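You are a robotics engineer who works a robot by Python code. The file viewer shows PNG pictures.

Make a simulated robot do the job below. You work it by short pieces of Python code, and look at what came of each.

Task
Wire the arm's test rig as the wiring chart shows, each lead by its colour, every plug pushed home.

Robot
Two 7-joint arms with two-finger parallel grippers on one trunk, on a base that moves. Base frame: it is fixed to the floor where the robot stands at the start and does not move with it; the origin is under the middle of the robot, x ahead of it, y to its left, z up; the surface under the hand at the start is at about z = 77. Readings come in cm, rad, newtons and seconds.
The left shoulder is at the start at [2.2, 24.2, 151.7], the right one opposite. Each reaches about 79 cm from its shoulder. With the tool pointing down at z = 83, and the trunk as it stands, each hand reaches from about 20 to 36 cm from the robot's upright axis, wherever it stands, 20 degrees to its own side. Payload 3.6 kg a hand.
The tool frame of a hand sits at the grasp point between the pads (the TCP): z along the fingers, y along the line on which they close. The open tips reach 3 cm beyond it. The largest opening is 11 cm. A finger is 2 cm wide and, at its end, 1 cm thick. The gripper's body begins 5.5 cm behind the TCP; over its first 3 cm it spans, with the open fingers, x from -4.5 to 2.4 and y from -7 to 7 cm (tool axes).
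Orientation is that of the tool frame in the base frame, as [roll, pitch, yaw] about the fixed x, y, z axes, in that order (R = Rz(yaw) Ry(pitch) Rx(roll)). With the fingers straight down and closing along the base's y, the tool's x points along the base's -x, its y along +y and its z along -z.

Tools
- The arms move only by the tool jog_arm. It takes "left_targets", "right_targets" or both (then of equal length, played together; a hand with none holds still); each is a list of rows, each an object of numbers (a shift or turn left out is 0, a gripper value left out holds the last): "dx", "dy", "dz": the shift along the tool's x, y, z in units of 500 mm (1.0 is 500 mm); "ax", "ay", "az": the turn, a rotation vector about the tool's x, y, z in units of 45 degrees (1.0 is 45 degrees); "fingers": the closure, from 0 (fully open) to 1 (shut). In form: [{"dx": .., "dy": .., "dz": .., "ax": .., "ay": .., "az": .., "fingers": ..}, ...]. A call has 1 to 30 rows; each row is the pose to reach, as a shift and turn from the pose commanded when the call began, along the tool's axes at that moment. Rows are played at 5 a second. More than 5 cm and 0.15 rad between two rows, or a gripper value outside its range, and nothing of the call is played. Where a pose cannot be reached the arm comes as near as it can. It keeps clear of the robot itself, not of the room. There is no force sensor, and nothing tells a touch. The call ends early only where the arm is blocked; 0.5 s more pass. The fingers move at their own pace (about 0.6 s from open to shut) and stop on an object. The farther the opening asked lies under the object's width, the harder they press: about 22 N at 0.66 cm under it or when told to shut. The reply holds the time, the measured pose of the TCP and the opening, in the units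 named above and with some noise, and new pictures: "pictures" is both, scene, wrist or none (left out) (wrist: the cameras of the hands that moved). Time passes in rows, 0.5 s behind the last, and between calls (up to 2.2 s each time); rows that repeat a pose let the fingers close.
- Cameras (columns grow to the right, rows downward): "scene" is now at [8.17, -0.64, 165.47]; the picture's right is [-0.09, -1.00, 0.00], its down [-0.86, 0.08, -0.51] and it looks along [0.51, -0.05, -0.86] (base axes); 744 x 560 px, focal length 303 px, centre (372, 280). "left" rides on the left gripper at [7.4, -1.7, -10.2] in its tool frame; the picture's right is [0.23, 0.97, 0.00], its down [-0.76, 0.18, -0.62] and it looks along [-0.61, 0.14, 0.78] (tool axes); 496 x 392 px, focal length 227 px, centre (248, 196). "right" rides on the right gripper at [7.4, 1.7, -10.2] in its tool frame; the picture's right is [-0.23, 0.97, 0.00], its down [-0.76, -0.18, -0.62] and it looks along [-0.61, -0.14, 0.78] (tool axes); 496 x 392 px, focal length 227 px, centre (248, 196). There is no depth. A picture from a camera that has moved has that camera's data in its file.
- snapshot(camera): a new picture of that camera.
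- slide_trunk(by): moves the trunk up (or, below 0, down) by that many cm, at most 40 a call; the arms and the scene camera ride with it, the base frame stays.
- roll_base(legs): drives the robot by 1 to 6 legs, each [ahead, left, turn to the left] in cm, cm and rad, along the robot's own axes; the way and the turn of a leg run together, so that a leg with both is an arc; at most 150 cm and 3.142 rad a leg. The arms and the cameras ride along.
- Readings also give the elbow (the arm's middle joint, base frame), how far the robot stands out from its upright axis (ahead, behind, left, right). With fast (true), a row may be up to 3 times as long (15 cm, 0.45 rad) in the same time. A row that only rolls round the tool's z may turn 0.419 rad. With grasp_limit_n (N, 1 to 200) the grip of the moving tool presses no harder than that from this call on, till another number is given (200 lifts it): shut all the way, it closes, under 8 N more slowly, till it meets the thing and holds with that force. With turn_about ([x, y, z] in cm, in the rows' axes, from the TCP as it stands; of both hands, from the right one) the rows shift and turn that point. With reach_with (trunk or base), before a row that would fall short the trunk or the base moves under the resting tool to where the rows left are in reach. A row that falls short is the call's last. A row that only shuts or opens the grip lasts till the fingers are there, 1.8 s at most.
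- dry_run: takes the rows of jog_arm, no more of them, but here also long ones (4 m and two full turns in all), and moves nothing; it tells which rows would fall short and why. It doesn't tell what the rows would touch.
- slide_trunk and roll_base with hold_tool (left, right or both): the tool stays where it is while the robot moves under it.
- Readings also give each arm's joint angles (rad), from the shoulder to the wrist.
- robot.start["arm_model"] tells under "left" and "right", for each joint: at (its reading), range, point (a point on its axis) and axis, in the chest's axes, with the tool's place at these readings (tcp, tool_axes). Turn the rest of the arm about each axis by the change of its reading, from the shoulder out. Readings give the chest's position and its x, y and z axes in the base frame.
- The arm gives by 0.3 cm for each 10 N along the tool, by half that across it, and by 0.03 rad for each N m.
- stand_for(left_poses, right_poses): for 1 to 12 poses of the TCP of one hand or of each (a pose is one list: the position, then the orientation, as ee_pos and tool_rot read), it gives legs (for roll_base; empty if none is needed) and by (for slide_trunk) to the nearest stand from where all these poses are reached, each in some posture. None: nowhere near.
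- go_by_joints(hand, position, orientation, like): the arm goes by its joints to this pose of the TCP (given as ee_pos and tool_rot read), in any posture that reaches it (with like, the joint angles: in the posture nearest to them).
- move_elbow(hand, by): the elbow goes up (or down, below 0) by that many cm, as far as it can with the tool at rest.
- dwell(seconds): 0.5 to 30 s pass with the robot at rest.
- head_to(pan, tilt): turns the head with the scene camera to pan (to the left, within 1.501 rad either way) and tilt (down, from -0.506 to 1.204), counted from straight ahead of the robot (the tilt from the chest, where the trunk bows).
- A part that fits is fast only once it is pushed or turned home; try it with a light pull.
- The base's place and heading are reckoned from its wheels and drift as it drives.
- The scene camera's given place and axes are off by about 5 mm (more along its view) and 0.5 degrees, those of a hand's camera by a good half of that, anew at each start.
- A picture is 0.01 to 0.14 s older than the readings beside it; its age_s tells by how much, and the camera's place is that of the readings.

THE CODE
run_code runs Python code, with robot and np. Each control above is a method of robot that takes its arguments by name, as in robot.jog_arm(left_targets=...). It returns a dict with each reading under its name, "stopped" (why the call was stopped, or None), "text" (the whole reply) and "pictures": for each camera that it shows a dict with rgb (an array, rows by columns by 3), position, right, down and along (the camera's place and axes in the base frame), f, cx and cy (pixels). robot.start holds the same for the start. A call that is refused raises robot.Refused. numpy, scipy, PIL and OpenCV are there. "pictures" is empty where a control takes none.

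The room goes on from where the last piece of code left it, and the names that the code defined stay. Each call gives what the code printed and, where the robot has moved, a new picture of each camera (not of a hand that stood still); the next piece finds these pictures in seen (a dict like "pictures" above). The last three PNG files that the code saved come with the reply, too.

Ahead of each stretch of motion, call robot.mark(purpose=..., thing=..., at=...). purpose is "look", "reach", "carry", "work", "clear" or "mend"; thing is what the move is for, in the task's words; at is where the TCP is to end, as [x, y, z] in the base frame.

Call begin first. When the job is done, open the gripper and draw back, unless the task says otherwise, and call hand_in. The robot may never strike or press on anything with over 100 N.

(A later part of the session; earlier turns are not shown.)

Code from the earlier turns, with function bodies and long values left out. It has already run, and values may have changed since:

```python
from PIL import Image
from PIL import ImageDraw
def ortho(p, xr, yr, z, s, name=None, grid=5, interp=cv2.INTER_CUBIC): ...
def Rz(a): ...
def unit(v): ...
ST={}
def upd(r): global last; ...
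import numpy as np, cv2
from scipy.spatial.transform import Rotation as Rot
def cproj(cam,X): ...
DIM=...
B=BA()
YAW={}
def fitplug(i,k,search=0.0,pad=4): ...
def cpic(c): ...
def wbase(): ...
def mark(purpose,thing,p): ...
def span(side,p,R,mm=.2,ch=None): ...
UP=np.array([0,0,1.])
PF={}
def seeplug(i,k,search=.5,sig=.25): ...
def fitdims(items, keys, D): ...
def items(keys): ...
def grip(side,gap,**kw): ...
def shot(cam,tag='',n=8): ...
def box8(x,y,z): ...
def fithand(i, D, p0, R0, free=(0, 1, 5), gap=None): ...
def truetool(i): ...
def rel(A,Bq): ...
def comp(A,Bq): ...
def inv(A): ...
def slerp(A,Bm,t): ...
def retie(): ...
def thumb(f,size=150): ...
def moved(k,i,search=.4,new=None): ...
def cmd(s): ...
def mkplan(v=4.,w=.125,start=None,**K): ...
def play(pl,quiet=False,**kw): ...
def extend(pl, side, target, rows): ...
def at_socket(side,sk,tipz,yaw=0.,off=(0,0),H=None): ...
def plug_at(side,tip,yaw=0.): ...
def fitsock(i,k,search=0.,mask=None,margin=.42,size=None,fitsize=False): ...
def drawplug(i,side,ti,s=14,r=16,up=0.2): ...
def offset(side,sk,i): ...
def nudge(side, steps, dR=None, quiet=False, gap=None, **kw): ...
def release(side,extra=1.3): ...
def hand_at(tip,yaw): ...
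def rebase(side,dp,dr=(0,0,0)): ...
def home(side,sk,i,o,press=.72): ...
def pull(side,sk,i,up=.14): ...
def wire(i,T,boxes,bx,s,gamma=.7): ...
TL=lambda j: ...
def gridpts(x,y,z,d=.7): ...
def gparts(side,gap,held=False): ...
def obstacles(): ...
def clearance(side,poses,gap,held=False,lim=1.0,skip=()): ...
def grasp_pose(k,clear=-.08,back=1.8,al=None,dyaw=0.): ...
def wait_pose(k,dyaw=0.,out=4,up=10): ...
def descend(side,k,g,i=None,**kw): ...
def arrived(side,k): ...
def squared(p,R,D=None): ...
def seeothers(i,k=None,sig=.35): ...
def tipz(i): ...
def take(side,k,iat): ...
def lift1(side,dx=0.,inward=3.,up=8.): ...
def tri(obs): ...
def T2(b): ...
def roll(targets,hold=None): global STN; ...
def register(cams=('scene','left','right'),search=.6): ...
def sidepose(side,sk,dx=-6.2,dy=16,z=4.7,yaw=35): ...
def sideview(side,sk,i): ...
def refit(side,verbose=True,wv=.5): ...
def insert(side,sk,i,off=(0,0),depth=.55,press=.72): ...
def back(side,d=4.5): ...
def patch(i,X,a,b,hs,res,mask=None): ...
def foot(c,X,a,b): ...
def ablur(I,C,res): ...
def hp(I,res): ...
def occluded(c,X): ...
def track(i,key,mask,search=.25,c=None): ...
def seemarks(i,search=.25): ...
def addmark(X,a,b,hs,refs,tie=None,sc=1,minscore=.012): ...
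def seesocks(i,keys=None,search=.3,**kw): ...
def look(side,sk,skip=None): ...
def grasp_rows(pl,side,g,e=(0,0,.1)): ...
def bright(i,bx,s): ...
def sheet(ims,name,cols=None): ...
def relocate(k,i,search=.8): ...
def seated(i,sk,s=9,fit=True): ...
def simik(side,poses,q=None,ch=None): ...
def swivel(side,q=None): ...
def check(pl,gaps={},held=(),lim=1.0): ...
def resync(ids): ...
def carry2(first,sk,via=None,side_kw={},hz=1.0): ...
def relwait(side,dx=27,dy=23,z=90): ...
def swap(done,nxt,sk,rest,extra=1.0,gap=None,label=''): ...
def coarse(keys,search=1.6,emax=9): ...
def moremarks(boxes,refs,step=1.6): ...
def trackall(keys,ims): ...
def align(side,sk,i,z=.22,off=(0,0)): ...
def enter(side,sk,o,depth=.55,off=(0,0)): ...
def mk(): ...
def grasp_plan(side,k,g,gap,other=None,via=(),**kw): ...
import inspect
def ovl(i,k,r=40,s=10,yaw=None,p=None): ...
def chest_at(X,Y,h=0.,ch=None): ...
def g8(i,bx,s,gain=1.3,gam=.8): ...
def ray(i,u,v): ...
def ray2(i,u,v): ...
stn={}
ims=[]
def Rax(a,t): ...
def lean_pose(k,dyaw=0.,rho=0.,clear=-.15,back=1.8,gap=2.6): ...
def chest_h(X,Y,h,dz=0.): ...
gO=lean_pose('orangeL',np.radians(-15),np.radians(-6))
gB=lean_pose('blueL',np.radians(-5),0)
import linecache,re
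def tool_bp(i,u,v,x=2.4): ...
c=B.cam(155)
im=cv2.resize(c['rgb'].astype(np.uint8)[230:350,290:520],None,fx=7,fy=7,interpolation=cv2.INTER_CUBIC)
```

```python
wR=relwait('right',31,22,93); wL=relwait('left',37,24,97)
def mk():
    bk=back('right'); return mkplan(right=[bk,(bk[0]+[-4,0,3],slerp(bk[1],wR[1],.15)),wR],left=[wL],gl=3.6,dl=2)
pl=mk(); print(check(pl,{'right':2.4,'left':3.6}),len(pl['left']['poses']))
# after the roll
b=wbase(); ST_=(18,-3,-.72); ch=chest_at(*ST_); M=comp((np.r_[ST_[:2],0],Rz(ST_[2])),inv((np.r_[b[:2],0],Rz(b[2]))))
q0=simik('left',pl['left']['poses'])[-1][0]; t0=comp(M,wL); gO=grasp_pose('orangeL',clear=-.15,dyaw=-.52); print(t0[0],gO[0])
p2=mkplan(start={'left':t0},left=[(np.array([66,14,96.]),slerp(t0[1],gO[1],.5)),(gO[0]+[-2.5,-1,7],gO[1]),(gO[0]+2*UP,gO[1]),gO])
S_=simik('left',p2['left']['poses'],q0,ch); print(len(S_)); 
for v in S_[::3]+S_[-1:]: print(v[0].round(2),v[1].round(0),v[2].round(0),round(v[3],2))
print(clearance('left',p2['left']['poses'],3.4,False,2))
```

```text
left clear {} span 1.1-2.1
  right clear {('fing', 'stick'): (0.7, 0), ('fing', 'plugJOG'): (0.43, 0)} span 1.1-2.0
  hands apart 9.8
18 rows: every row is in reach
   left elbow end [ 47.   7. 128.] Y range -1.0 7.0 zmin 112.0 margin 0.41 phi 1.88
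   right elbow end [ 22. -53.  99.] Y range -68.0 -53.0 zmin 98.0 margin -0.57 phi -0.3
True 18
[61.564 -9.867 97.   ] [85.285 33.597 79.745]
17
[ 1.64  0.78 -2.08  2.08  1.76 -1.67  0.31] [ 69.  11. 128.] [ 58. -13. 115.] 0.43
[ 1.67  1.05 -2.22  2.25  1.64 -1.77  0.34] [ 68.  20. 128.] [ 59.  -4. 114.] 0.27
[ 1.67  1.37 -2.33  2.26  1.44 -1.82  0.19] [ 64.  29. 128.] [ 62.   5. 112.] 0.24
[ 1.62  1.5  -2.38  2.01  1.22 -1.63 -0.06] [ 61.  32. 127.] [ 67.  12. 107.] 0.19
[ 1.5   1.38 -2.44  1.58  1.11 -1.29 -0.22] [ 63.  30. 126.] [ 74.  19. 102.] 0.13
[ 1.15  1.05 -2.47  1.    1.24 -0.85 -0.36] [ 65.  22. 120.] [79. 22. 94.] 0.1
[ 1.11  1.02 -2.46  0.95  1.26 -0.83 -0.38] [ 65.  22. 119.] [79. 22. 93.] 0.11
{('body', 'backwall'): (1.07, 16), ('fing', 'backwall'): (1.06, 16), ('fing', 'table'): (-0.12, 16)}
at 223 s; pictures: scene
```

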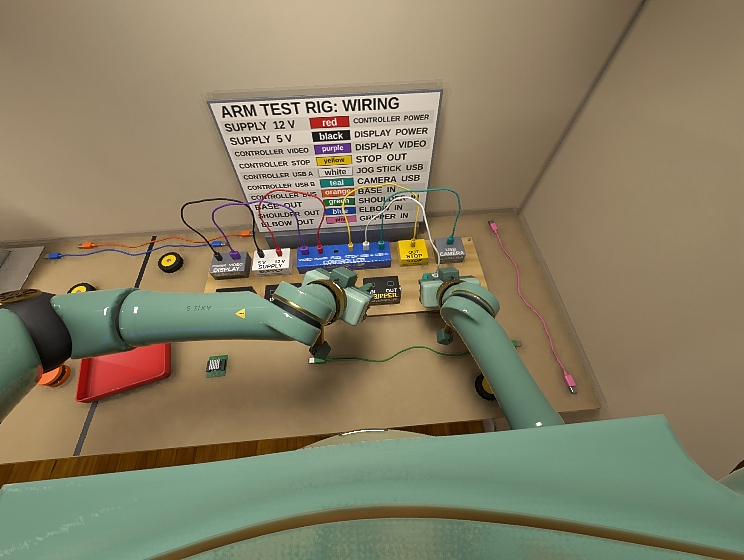

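```python
def mk():
    bk=back('right'); return mkplan(right=[bk,(bk[0]+[-8,-1,5],bk[1])])
pl=mk(); print(check(pl,{'right':2.4,'left':2.4}),len(pl['right']['poses']))
ST_=(18,-3,-.72); ch=chest_at(*ST_); M=comp((np.r_[ST_[:2],0],Rz(ST_[2])),inv((np.r_[b[:2],0],Rz(b[2]))))
q0=np.array(ST['left_joint angles']); t0=comp(M,cmd('left')); print(t0[0],comp(M,pl['right']['poses'][-1])[0])
print(np.linalg.norm(Rot.from_matrix(gO[1]@t0[1].T).as_rotvec()),Rot.from_matrix(gO[1]@t0[1].T).as_rotvec())
p2=mkplan(start={'left':t0},left=[(np.array([57,-8,100.]),slerp(t0[1],gO[1],.35)),(np.array([68,16,96.]),slerp(t0[1],gO[1],.75)),(gO[0]+[-2.5,-1,7],gO[1]),(gO[0]+2*UP,gO[1]),gO],v=4.5)
S_=simik('left',p2['left']['poses'],q0,ch); print(len(S_)); 
for v in S_[::3]+S_[-1:]: print(v[0].round(2),v[1].round(0),v[2].round(0),round(v[3],2))
print(clearance('left',p2['left']['poses'],3.4,False,3))
```

```text
right clear {('fing', 'stick'): (0.7, 0), ('fing', 'plugJOG'): (0.43, 0)} span -
  hands apart 9.8
6 rows: every row is in reach
   right elbow end [ 11. -65. 101.] Y range -65.0 -64.0 zmin 98.0 margin 0.12 phi 0.04
True 6
[ 47.653 -29.936  93.735] [ 29.871 -39.962  93.736]
1.6962937820692219 [ 1.581 -0.221 -0.575]
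21
[ 1.01  0.51 -1.67  2.04  0.56 -1.3   1.53] [ 63.   6. 112.] [ 45. -16. 108.] 0.47
[ 1.2   0.82 -1.74  2.31  0.96 -1.39  1.32] [ 67.  14. 119.] [ 50.  -9. 114.] 0.2
[ 1.38  1.16 -1.82  2.44  1.32 -1.47  0.94] [ 66.  23. 125.] [ 55.  -3. 117.] 0.07
[ 1.42  1.44 -1.9   2.39  1.46 -1.62  0.53] [ 62.  31. 127.] [ 60.   4. 116.] 0.12
[ 1.37  1.58 -1.97  2.19  1.36 -1.66  0.17] [ 60.  34. 128.] [ 65.  10. 112.] 0.32
[ 1.28  1.51 -2.05  1.8   1.18 -1.46 -0.14] [ 61.  33. 127.] [ 71.  16. 106.] 0.51
[ 1.09  1.22 -2.15  1.17  1.11 -1.06 -0.37] [ 64.  26. 121.] [78. 22. 97.] 0.41
[ 0.98  1.08 -2.16  0.95  1.17 -0.92 -0.43] [ 64.  24. 118.] [79. 22. 93.] 0.4
{('body', 'backwall'): (1.07, 20), ('fing', 'backwall'): (1.06, 20), ('fing', 'table'): (-0.12, 20), ('body', 'wheel4'): (2.95, 20)}
at 223 s; pictures: scene
```

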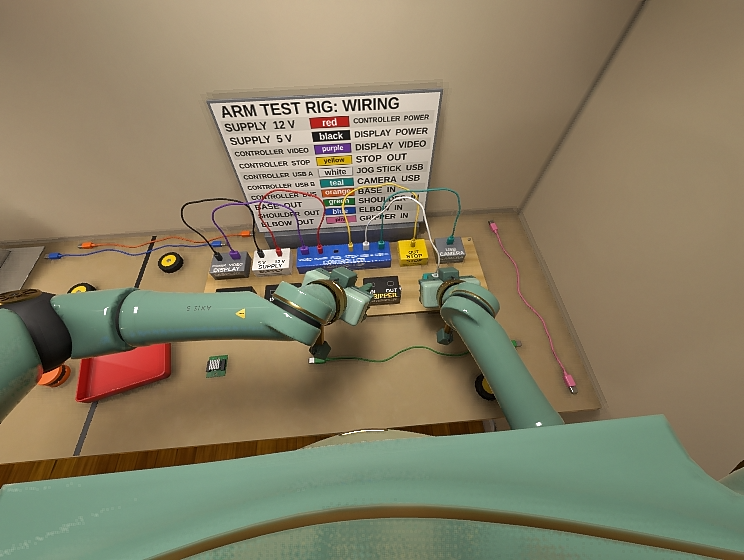

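```python
mark('clear','white lead',back('right')[0]+[-4,-1,3]); release('right',.9)
bk=back('right'); pl=mkplan(right=[bk,(bk[0]+[-4,-1,3],bk[1])]); play(pl)
iw=shot('right'); seesocks(iw); B.solve(it=3,cov=False,verbose=False); sheet([seated(iw,s_) for s_ in('JOG','C_UA','C_UB')],'a.png')
```

```text
gap 2.4
right at [ 55.44 -56.08  91.61] err [ 0.11  0.06 -0.03] [-0.002  0.001  0.001] gap 2.4 q [-0.27  0.14 -0.26  2.23  0.18 -1.32  0.7 ] elb [ 15. -65.  99.] t 225.9
at 226 s; pictures: scene, right, a.png
```

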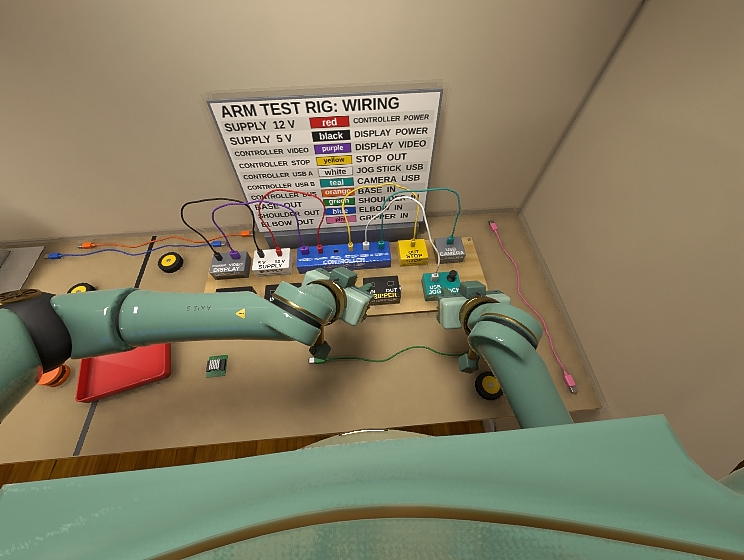

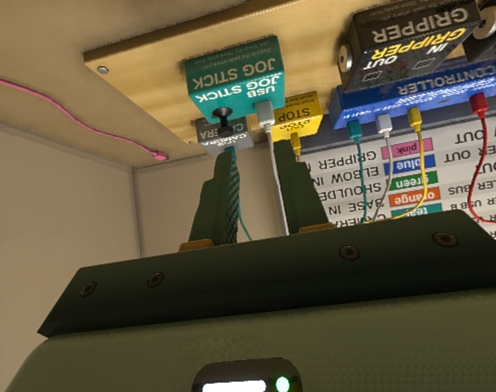

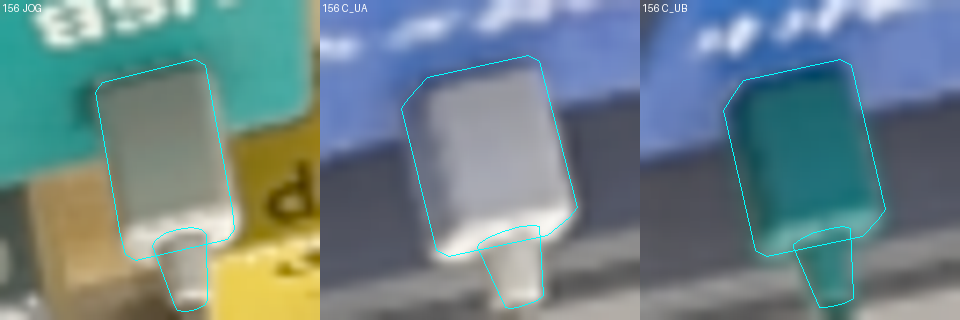

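```python
mark('reach','orange lead',gO[0])
r=roll([(17.6,-3.8,-.72)])
r=upd(robot.head_to(pan=.85,tilt=1.03)); print(ST['head pan, tilt'])
j,out=coarse(['greenR','pinkR','pinkL','greenL','blueR','orangeR','blueL','orangeL'],search=2.)
```

```text
legs [[-11.81, 31.38, -0.73]] base [17.044 -4.547 -0.709] t 228.7
[0.848, 1.03]
greenR [-0.12 -0.29] -0.02 4.3 [ 43 114  51]
pinkL [-0.13 -0.29] 0.04 4.5 [187  94 115]
greenL [ 2.54 -1.35] -0.54 15.2 [11 11  9]
blueR [ 1.14 -1.28] 0.39 10.1 [113 145 123]
orangeR [ 0.7  -1.49] -0.9 9.2 [78 30 47]
blueL [ 1.2  -3.01] -0.35 1.2 [ 85 105  88]
orangeL [2.59 2.12] 0.47 3.6 [ 87 108  91]
at 230 s; pictures: scene, right, left
```

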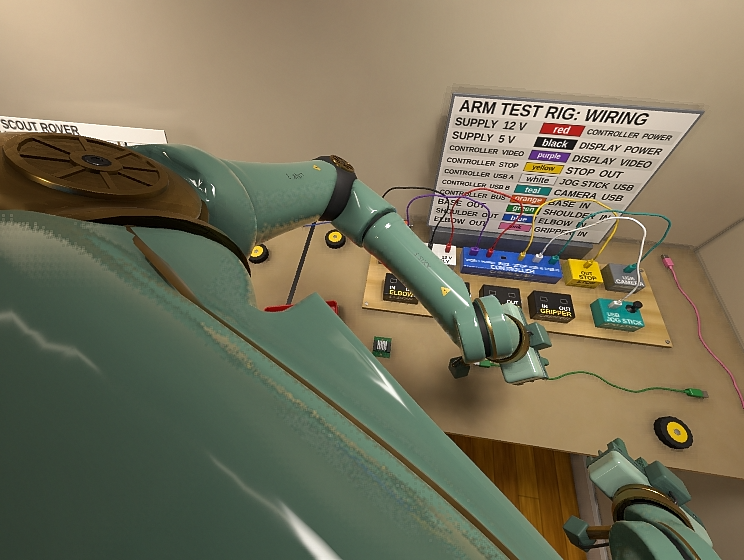

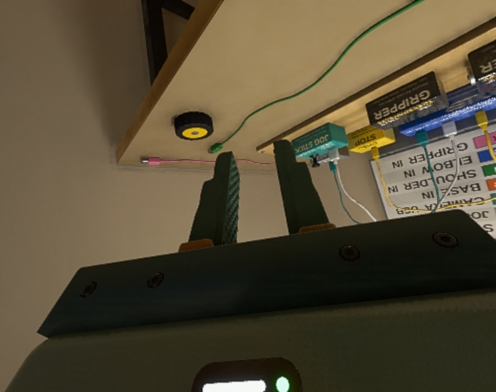

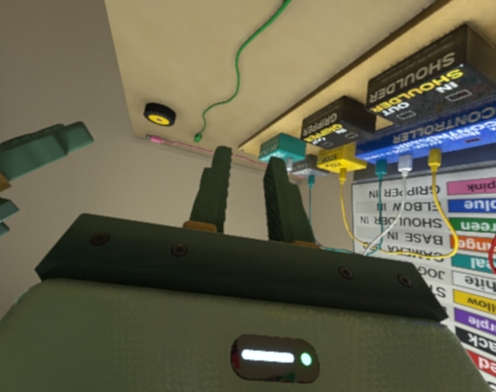

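```python
for f in out:
    if f['k'] in('greenR','pinkL'): B.obs[(j,f['k'])]=(*f['uv'],.4)
B.solve(it=4,cov=False,verbose=False)
ids=register(('left','right','scene'),.5); resync(ids[:2])
t0=cmd('left'); gO=grasp_pose('orangeL',clear=-.15,dyaw=-.52); pre=(gO[0]+[-1.5,-.3,4.5],gO[1])
pl=mkplan(left=[(np.array([59,-10,96.]),slerp(t0[1],gO[1],.3)),(np.array([71,17,93.]),slerp(t0[1],gO[1],.75)),(gO[0]+[-4,-3,8],gO[1]),pre],gl=3.6,v=4.5)
print(check(pl,{'left':3.6},lim=3.))
S_=simik('left',pl['left']['poses'])
for v,p_ in list(zip(S_,pl['left']['poses']))[::2]: print(v[0].round(2),v[1].round(0),v[2].round(0),p_[0].round(0),round(v[3],2))
```

```text
st [-0.547 -0.346  0.161] [0.076 0.085 0.001] base [17.11  -4.224 -0.709] [(158, 10, np.float64(0.11)), (159, 9, np.float64(0.09)), (160, 5, np.float64(0.05))]
  left clear {('fing', 'backwall'): (2.47, 19), ('body', 'backwall'): (2.57, 19)} span 0.1-2.2
  hands apart 12.6
20 rows: every row is in reach
   left elbow end [ 63.  26. 122.] Y range 6.0 32.0 zmin 112.0 margin 0.21 phi 2.46
True
[ 1.    0.51 -1.68  2.03  0.55 -1.29  1.53] [ 62.   6. 112.] [ 45. -17. 108.] [ 48. -30.  94.] 0.48
[ 1.11  0.71 -1.73  2.18  0.74 -1.28  1.39] [ 65.  11. 116.] [ 49. -12. 110.] [ 52. -23.  95.] 0.34
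[ 1.23  0.94 -1.8   2.27  0.95 -1.24  1.14] [ 66.  17. 121.] [ 53.  -8. 112.] [ 56. -16.  95.] 0.24
[ 1.34  1.15 -1.88  2.3   1.15 -1.25  0.84] [ 65.  22. 124.] [ 57.  -3. 114.] [60. -8. 95.] 0.21
[ 1.4   1.32 -1.94  2.27  1.3  -1.33  0.55] [ 63.  27. 126.] [ 60.   1. 114.] [63. -0. 95.] 0.24
[ 1.41  1.44 -1.98  2.2   1.36 -1.44  0.31] [ 61.  30. 127.] [ 63.   5. 113.] [67.  7. 94.] 0.31
[ 1.4   1.52 -2.01  2.08  1.33 -1.5   0.1 ] [ 60.  32. 127.] [ 66.   9. 111.] [70. 15. 93.] 0.43
[ 1.35  1.51 -2.06  1.88  1.24 -1.47 -0.09] [ 60.  32. 127.] [ 70.  13. 107.] [75. 22. 91.] 0.51
[ 1.28  1.41 -2.12  1.59  1.13 -1.36 -0.24] [ 61.  30. 126.] [ 74.  17. 103.] [80. 28. 89.] 0.45
[ 1.16  1.27 -2.17  1.25  1.1  -1.1  -0.37] [ 63.  27. 123.] [77. 21. 98.] [83. 33. 85.] 0.39
at 230 s; pictures: scene
```

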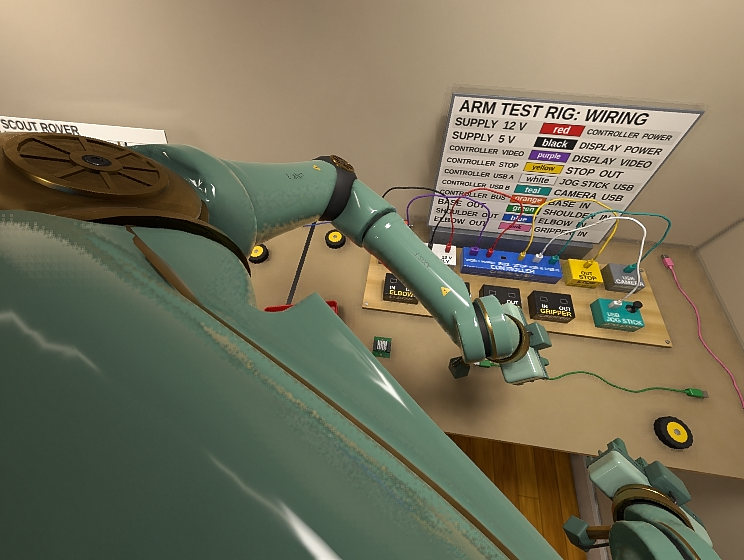

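```python
mark('reach','orange lead',gO[0]); play(pl)
i=shot('left'); f=seeplug(i,'orangeL',.8); fb=seeplug(i,'blueL',.8); B.solve(it=3,cov=False,verbose=False)
print((truetool(i)[0]-cmd('left')[0]).round(2))
sheet([ovl(i,'orangeL',40,10),ovl(i,'blueL',40,10)],'a.png')
ortho(cpic(B.cam(i)),(76,93),(24,50),77.25,45,'b.png',grid=1)
```

```text
left at [84.06 33.3  84.07] err [ 0.28  0.01 -0.18] [0.003 0.003 0.002] gap 3.59 q [ 1.13  1.23 -2.16  1.18  1.12 -1.06 -0.41] elb [ 62.  26. 122.] t 234.9
161 orangeL fit-pred [0.12 0.02] yaw 1.593 e 5.6
161 blueL fit-pred [0.09 0.05] yaw 1.593 e 5.3
[ 0.25 -0.01 -0.2 ]
at 235 s; pictures: scene, left, a.png, b.png
```

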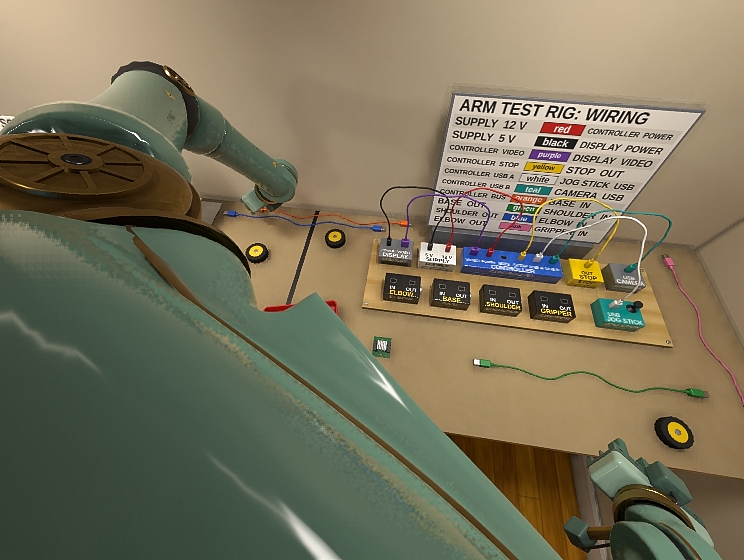

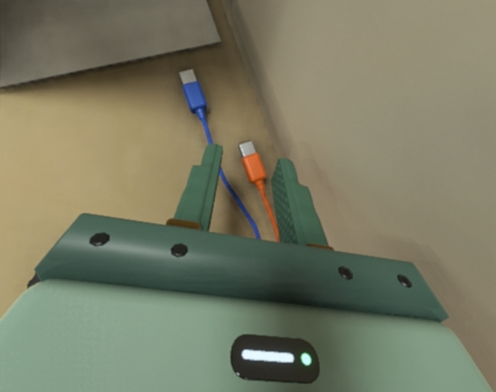

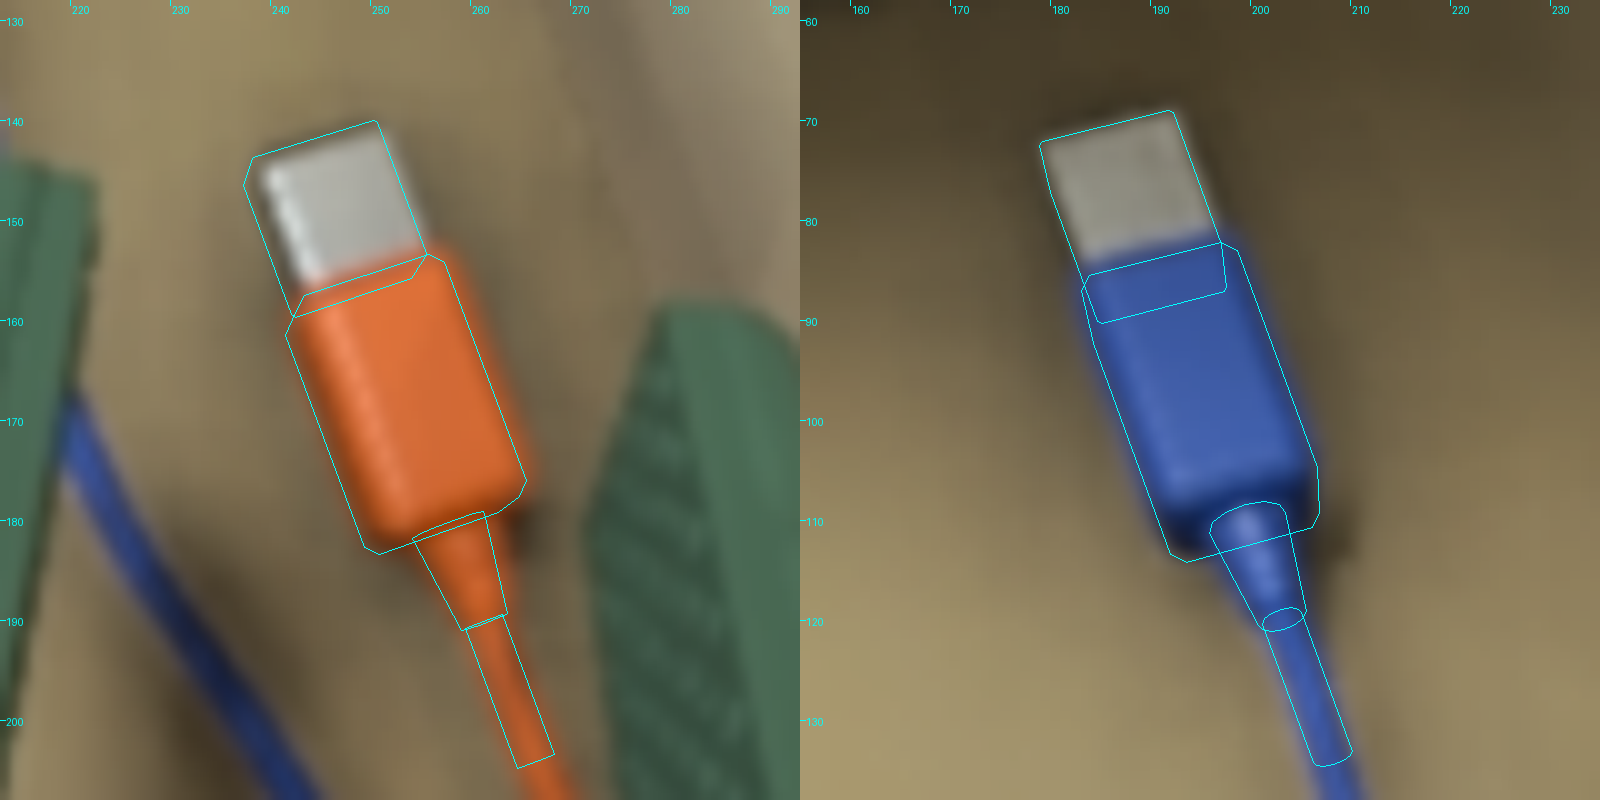

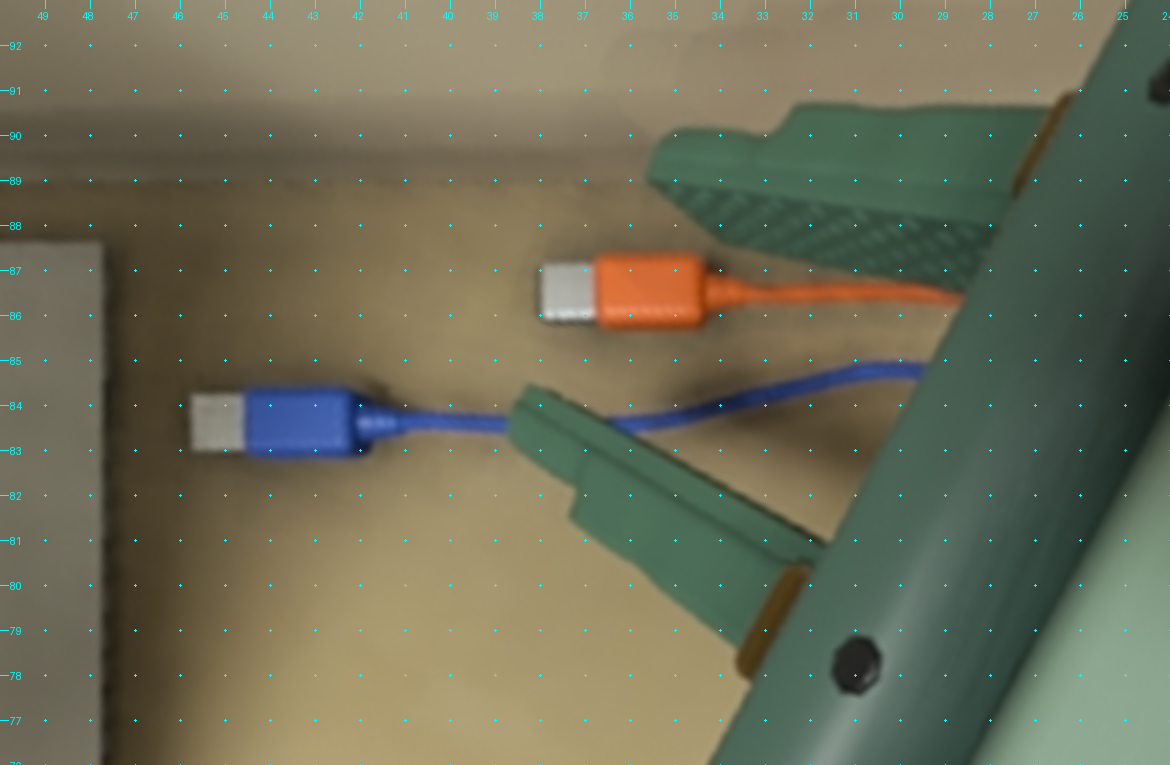

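```python
k='orangeL'; c=B.cam(i); B.obs[(i,k)]=(*(cproj(c,B[k])+[1.0,-.5]),.25); B.solve(it=3,cov=False,verbose=False); YAW[k]=1.59; print(B[k])
g=grasp_pose(k,clear=-.15,back=1.9,dyaw=-.52); near=Rz(YAW[k]-.52)[:,1]; g=(g[0]+.25*near,g[1])
e=truetool(i)[0]-cmd('left')[0]; t=(g[0]-e*[.6,.6,1],g[1]); print(g[0],t[0],clearance('left',[g],3.0,False,2))
pl=mkplan(left=[(t[0]+1.9*UP,t[1])],gl=3.0,v=2.); play(pl)
i=shot('left'); f=fitplug(i,k,.3); print(f['x'],B[k]); B.obs[(i,k)]=(*(f['uv']+[.3,-.3]),.25); seeplug(i,'blueL',.3); B.solve(it=3,cov=False,verbose=False)
print((truetool(i)[0]-cmd('left')[0]).round(2),(truetool(i)[0]-g[0]).round(2))
ovl(i,k,45,10).save('a.png')
```

```text
[86.379 35.455 77.581]
[85.109 33.655 79.741] [84.964 33.66  79.955] {('body', 'backwall'): (1.22, 0), ('fing', 'table'): (-0.12, 0), ('fing', 'backwall'): (1.41, 0)}
left at [85.14 33.52 81.73] err [ 0.18 -0.14 -0.12] [ 0.004  0.004 -0.002] gap 3.0 q [ 1.04  1.13 -2.16  1.    1.17 -0.96 -0.48] elb [ 63.  24. 120.] t 235.9
[86.34  35.322  1.585] [86.379 35.455 77.581]
162 blueL fit-pred [ 0.02 -0.13] yaw 1.593 e 6.0
[ 0.17 -0.08 -0.09] [ 0.02 -0.05  2.02]
at 236 s; pictures: scene, left, a.png
```

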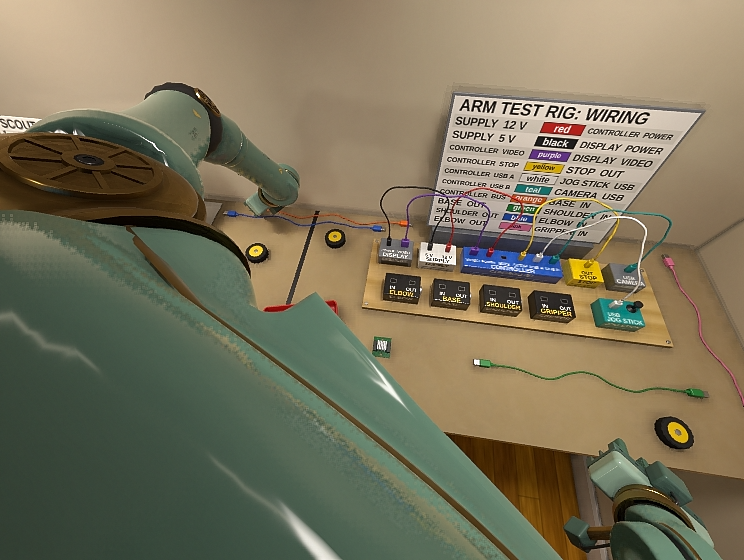

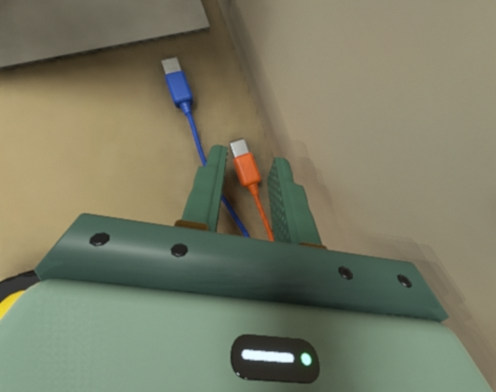

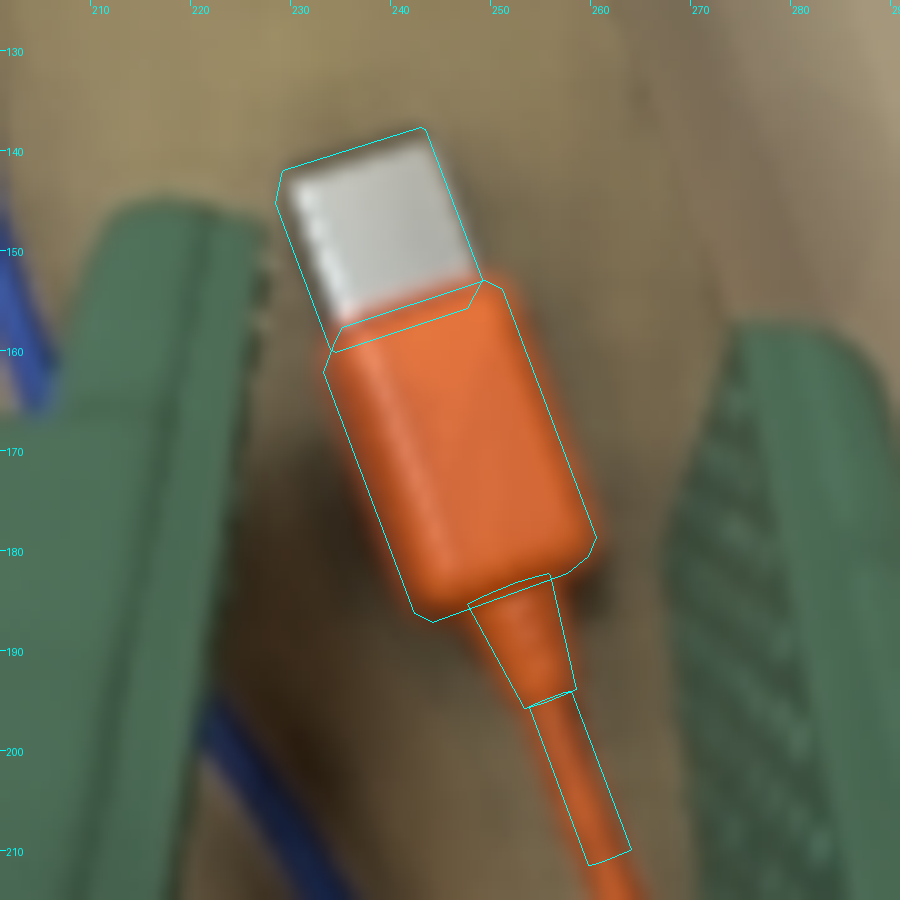

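```python
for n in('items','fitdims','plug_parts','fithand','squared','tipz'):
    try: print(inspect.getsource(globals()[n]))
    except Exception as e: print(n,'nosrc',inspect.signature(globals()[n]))
PF[(162,'orangeL')]=fitplug(162,'orangeL')
ks=[(161,'orangeL'),(161,'blueL'),(162,'orangeL'),(162,'blueL')]
D0=dict(DIM['bus']); r_=fitdims(items(ks),['L','W','nl','nw'],dict(D0)); print(r_ if not isinstance(r_,tuple) else r_[0]); print(DIM['bus'])
```

```text
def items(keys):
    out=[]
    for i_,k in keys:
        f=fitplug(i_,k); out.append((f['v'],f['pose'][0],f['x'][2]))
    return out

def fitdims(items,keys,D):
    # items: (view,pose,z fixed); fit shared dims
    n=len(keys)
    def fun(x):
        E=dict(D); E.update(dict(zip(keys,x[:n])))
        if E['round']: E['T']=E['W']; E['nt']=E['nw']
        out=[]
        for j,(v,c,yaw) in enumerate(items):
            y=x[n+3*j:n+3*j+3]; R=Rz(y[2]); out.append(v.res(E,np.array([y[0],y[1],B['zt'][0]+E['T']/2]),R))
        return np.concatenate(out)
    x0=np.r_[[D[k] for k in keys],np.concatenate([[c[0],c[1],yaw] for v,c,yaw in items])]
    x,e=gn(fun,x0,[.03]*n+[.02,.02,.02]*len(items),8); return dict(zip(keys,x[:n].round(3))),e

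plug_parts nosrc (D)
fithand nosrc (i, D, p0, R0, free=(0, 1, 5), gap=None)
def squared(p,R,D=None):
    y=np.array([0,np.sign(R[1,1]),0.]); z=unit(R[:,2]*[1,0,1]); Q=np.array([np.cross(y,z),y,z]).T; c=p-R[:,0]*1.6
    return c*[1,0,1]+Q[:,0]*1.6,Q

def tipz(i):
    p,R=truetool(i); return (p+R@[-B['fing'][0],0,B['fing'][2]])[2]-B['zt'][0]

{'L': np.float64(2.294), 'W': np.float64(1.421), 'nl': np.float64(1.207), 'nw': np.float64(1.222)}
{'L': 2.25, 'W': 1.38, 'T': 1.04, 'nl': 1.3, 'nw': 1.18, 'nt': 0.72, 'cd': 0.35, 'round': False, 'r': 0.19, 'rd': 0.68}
at 236 s; pictures: none, as the robot has not moved
```

```python
DIM['bus'].update(L=2.29,W=1.42,nl=1.2,nw=1.2)
for key in ks: seeplug(*key,0)
B.solve(it=3,cov=False,verbose=False)
g=grasp_pose(k,clear=-.15,back=1.9,dyaw=-.52); g=(g[0]+.25*near,g[1])
iat=descend('left',k,g,162); print((truetool(iat)[0]-g[0]).round(2))
ovl(iat,k,45,10).save('a.png')
```

```text
161 orangeL fit-pred [-0.07  0.  ] yaw 1.588 e 5.3
161 blueL fit-pred [-0.02  0.02] yaw 1.597 e 5.1
162 orangeL fit-pred [-0.03  0.02] yaw 1.587 e 7.5
162 blueL fit-pred [-0.    0.02] yaw 1.594 e 5.7
163 orangeL fit-pred [-0.26  0.05] yaw 1.592 e 7.3
tip over table 0.259 true-cmd [ 0.04 -0.11  0.29] plug in tool [ 0.47 -0.32  4.08]
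[-0.05 -0.06  0.38]
at 237 s; pictures: scene, left, a.png
```

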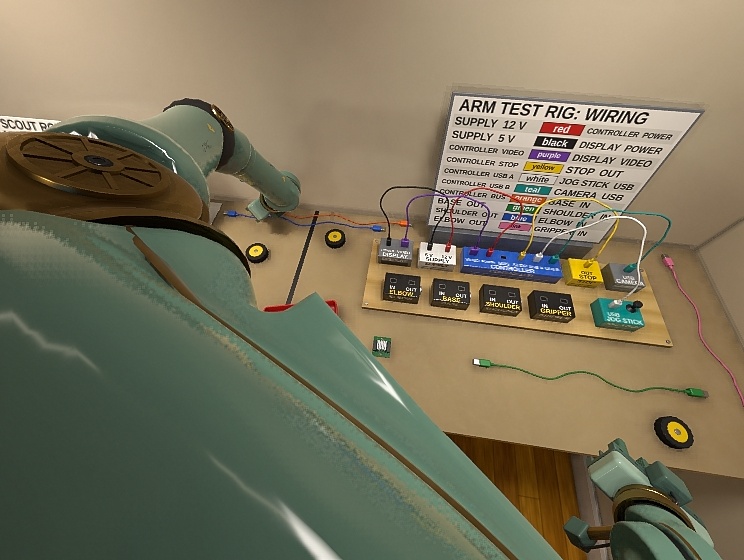

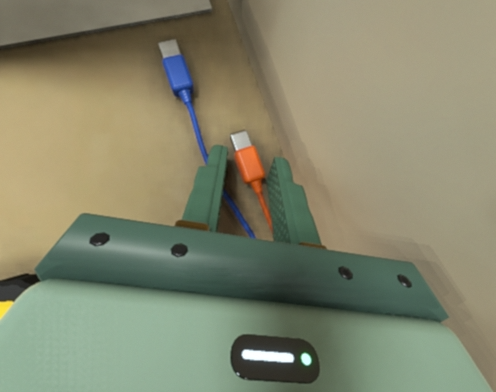

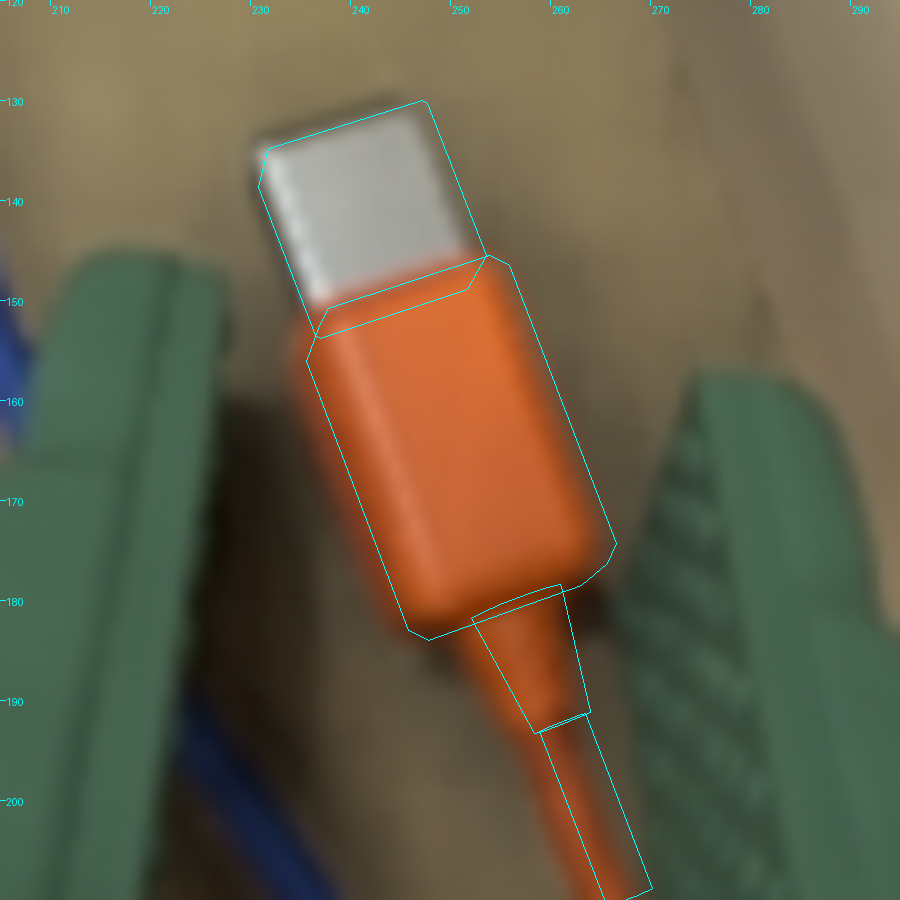

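```python
p,R=truetool(iat); print(Rot.from_matrix(R@cmd('left')[1].T).as_rotvec().round(4),Rot.from_matrix(truetool(162)[1]@cmd('left')[1].T).as_rotvec().round(4))
for y in(-2.5,-1.5,1.5,2.5): print(y,(p+R@[-.957,y,3.014]).round(2))
print([(k_,B.e[k_].round(2)) for k_ in B.obs if k_[0]==iat])
f=fitplug(iat,'blueL',.4); print(f['x'],B['blueL'],f['e'])
ims=[]
for ii in(162,iat):
    ortho(cpic(B.cam(ii)),(80,91),(29,47),77.22,50,'o.png',grid=1); I=Image.open('o.png').copy(); d=ImageDraw.Draw(I)
    for ya,yb in((-2.5,-1.5),(1.5,2.5)):
        a_=p+R@[-.957,ya,3.014]; b_=p+R@[-.957,yb,3.014]; d.line([((47-a_[1])*50,(91-a_[0])*50),((47-b_[1])*50,(91-b_[0])*50)],fill=(255,0,0),width=2)
    ims.append(I)
sheet(ims,'a.png',2)
```

```text
[ 0.005  0.002 -0.003] [ 0.005  0.004 -0.003]
-2.5 [83.53 36.09 77.33]
-1.5 [84.41 35.6  77.33]
1.5 [87.03 34.15 77.32]
2.5 [87.91 33.67 77.31]
[((163, 'orangeL'), array([ 1.96, -0.22])), ((163, 'blueL'), array([-0.73,  0.11]))]
[83.6   42.846  1.585] [83.547 42.852 77.581] 5.867163401877167
at 237 s; pictures: o.png, a.png
```

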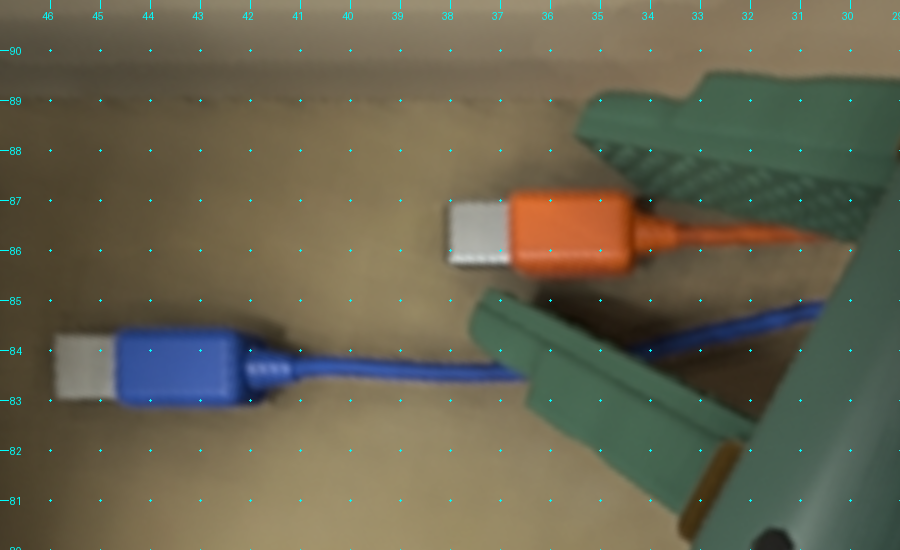

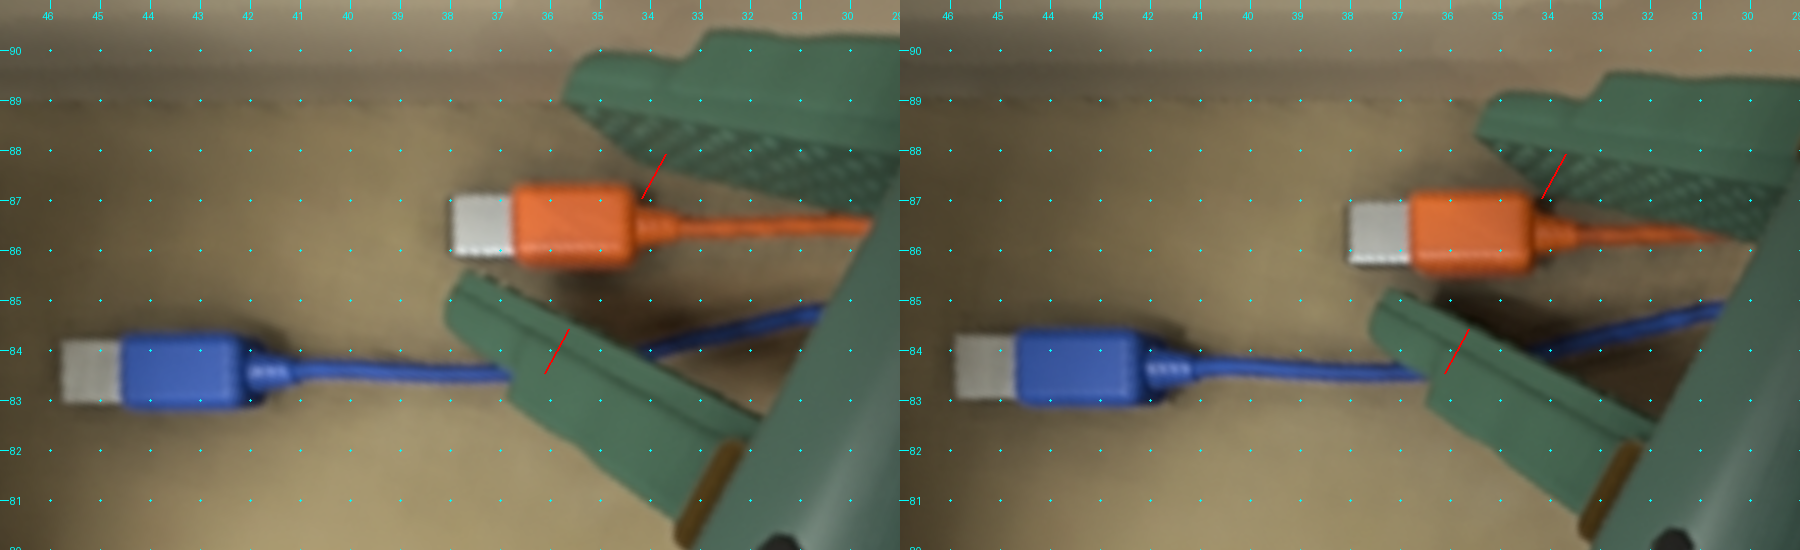

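```python
sh=-.2*near
nudge('left',[[0,0,.45],[0,0,.5]+sh*.5,[0,0,.5]+sh,[0,0,.45]+sh,[0,0,.15]+sh,[0,0,0]+sh],gap=[3.,2.2,2.2,2.2,2.2,2.2],quiet=True)
iat=shot('left'); f=seeplug(iat,'blueL',.4,sig=.2); B.solve(it=3,cov=False,verbose=False)
print('tip',tipz(iat).round(3),(truetool(iat)[0]-cmd('left')[0]).round(2),ST['left_finger_gap'])
f=fitplug(iat,k,.4); print(f['x'],f['e']); ovl(iat,k,45,10,yaw=f['x'][2],p=np.r_[f['x'][:2],B[k][2]]).save('a.png')
```

```text
164 blueL fit-pred [-0.09  0.  ] yaw 1.607 e 5.8
tip -0.024 [-0.08 -0.    0.01] 2.15
[86.137 35.715  1.494] 8.552495600244022
at 238 s; pictures: scene, left, a.png
```

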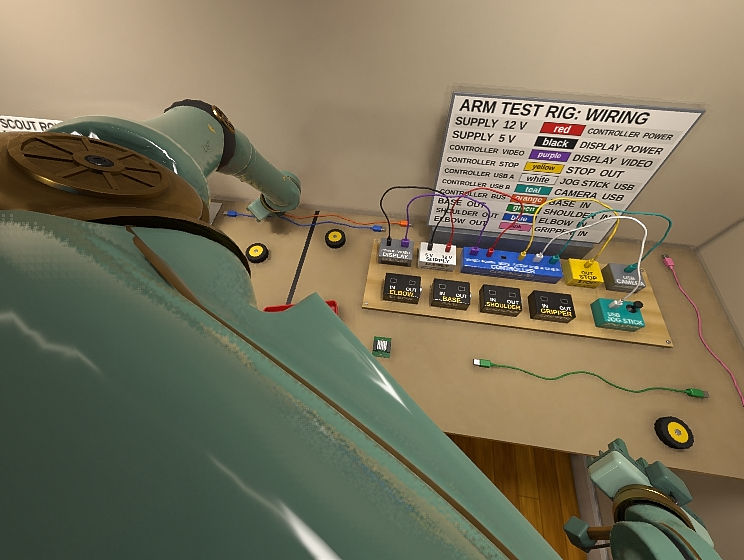

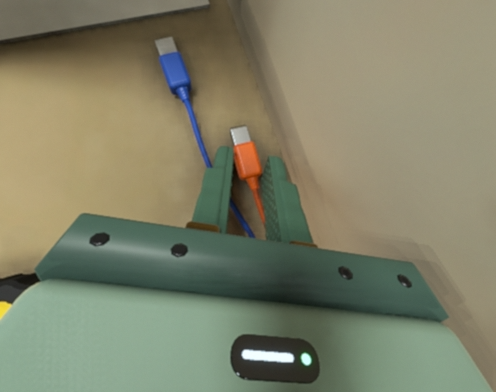

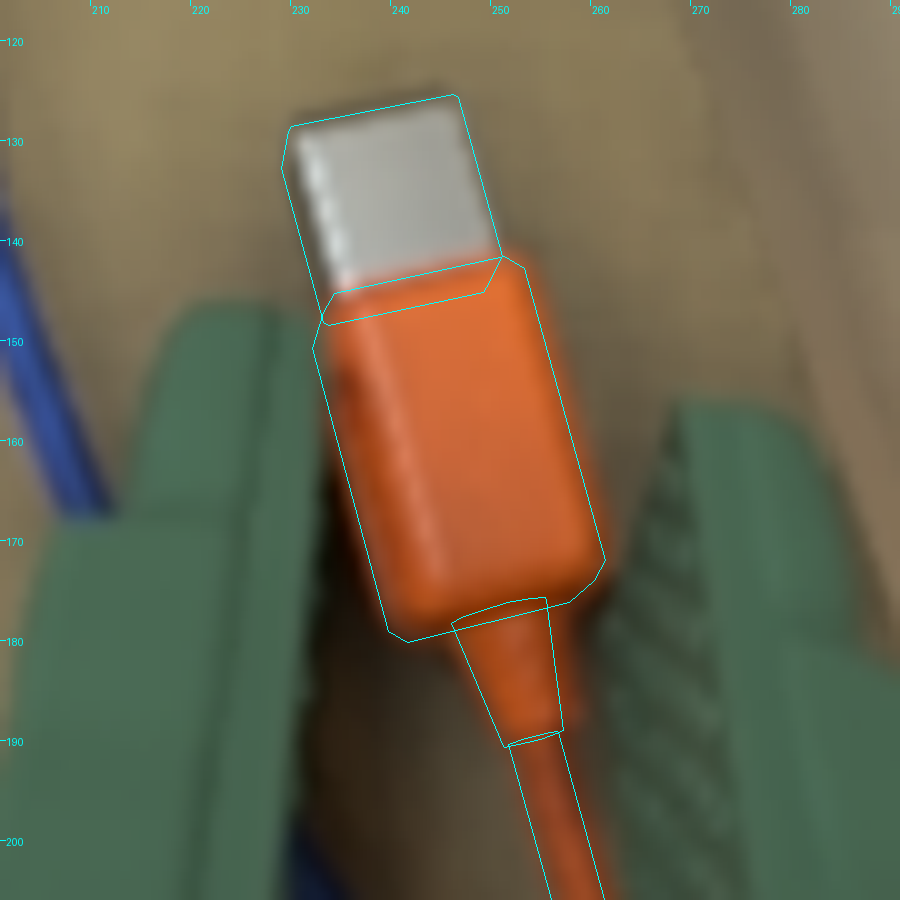

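```python
h_=Rz(1.45)[:,0]*.42
nudge('left',[h_*.7+[0,0,.05],h_+[0,0,-.08],h_+[0,0,-.12]],quiet=True)
iat=shot('left'); seeplug(iat,'blueL',.4,sig=.2); B.solve(it=3,cov=False,verbose=False)
f=fitplug(iat,k,.4); p,R=truetool(iat); print('tip',tipz(iat).round(3),(p-cmd('left')[0]).round(2),f['x'],'centre ahead of corner',((np.r_[f['x'][:2],0]-(p+R@[-.957,0,3.014]))[:2]@Rz(1.07)[:2,0]).round(2))
grip('left',0); icl=shot('left'); seeplug(icl,'blueL',.4,sig=.2); B.solve(it=3,cov=False,verbose=False)
Image.fromarray(cv2.resize(B.cam(icl)['rgb'].astype(np.uint8)[100:240,180:320],None,fx=7,fy=7,interpolation=cv2.INTER_CUBIC)).save('a.png')
```

```text
165 blueL fit-pred [ 0.02 -0.02] yaw 1.601 e 6.2
tip -0.042 [-0.15 -0.07  0.12] [86.087 35.918  1.434] centre ahead of corner 0.76
left gap 1.39 t 239.9
166 blueL fit-pred [-0.04  0.1 ] yaw 1.525 e 6.0
at 240 s; pictures: scene, left, a.png
```

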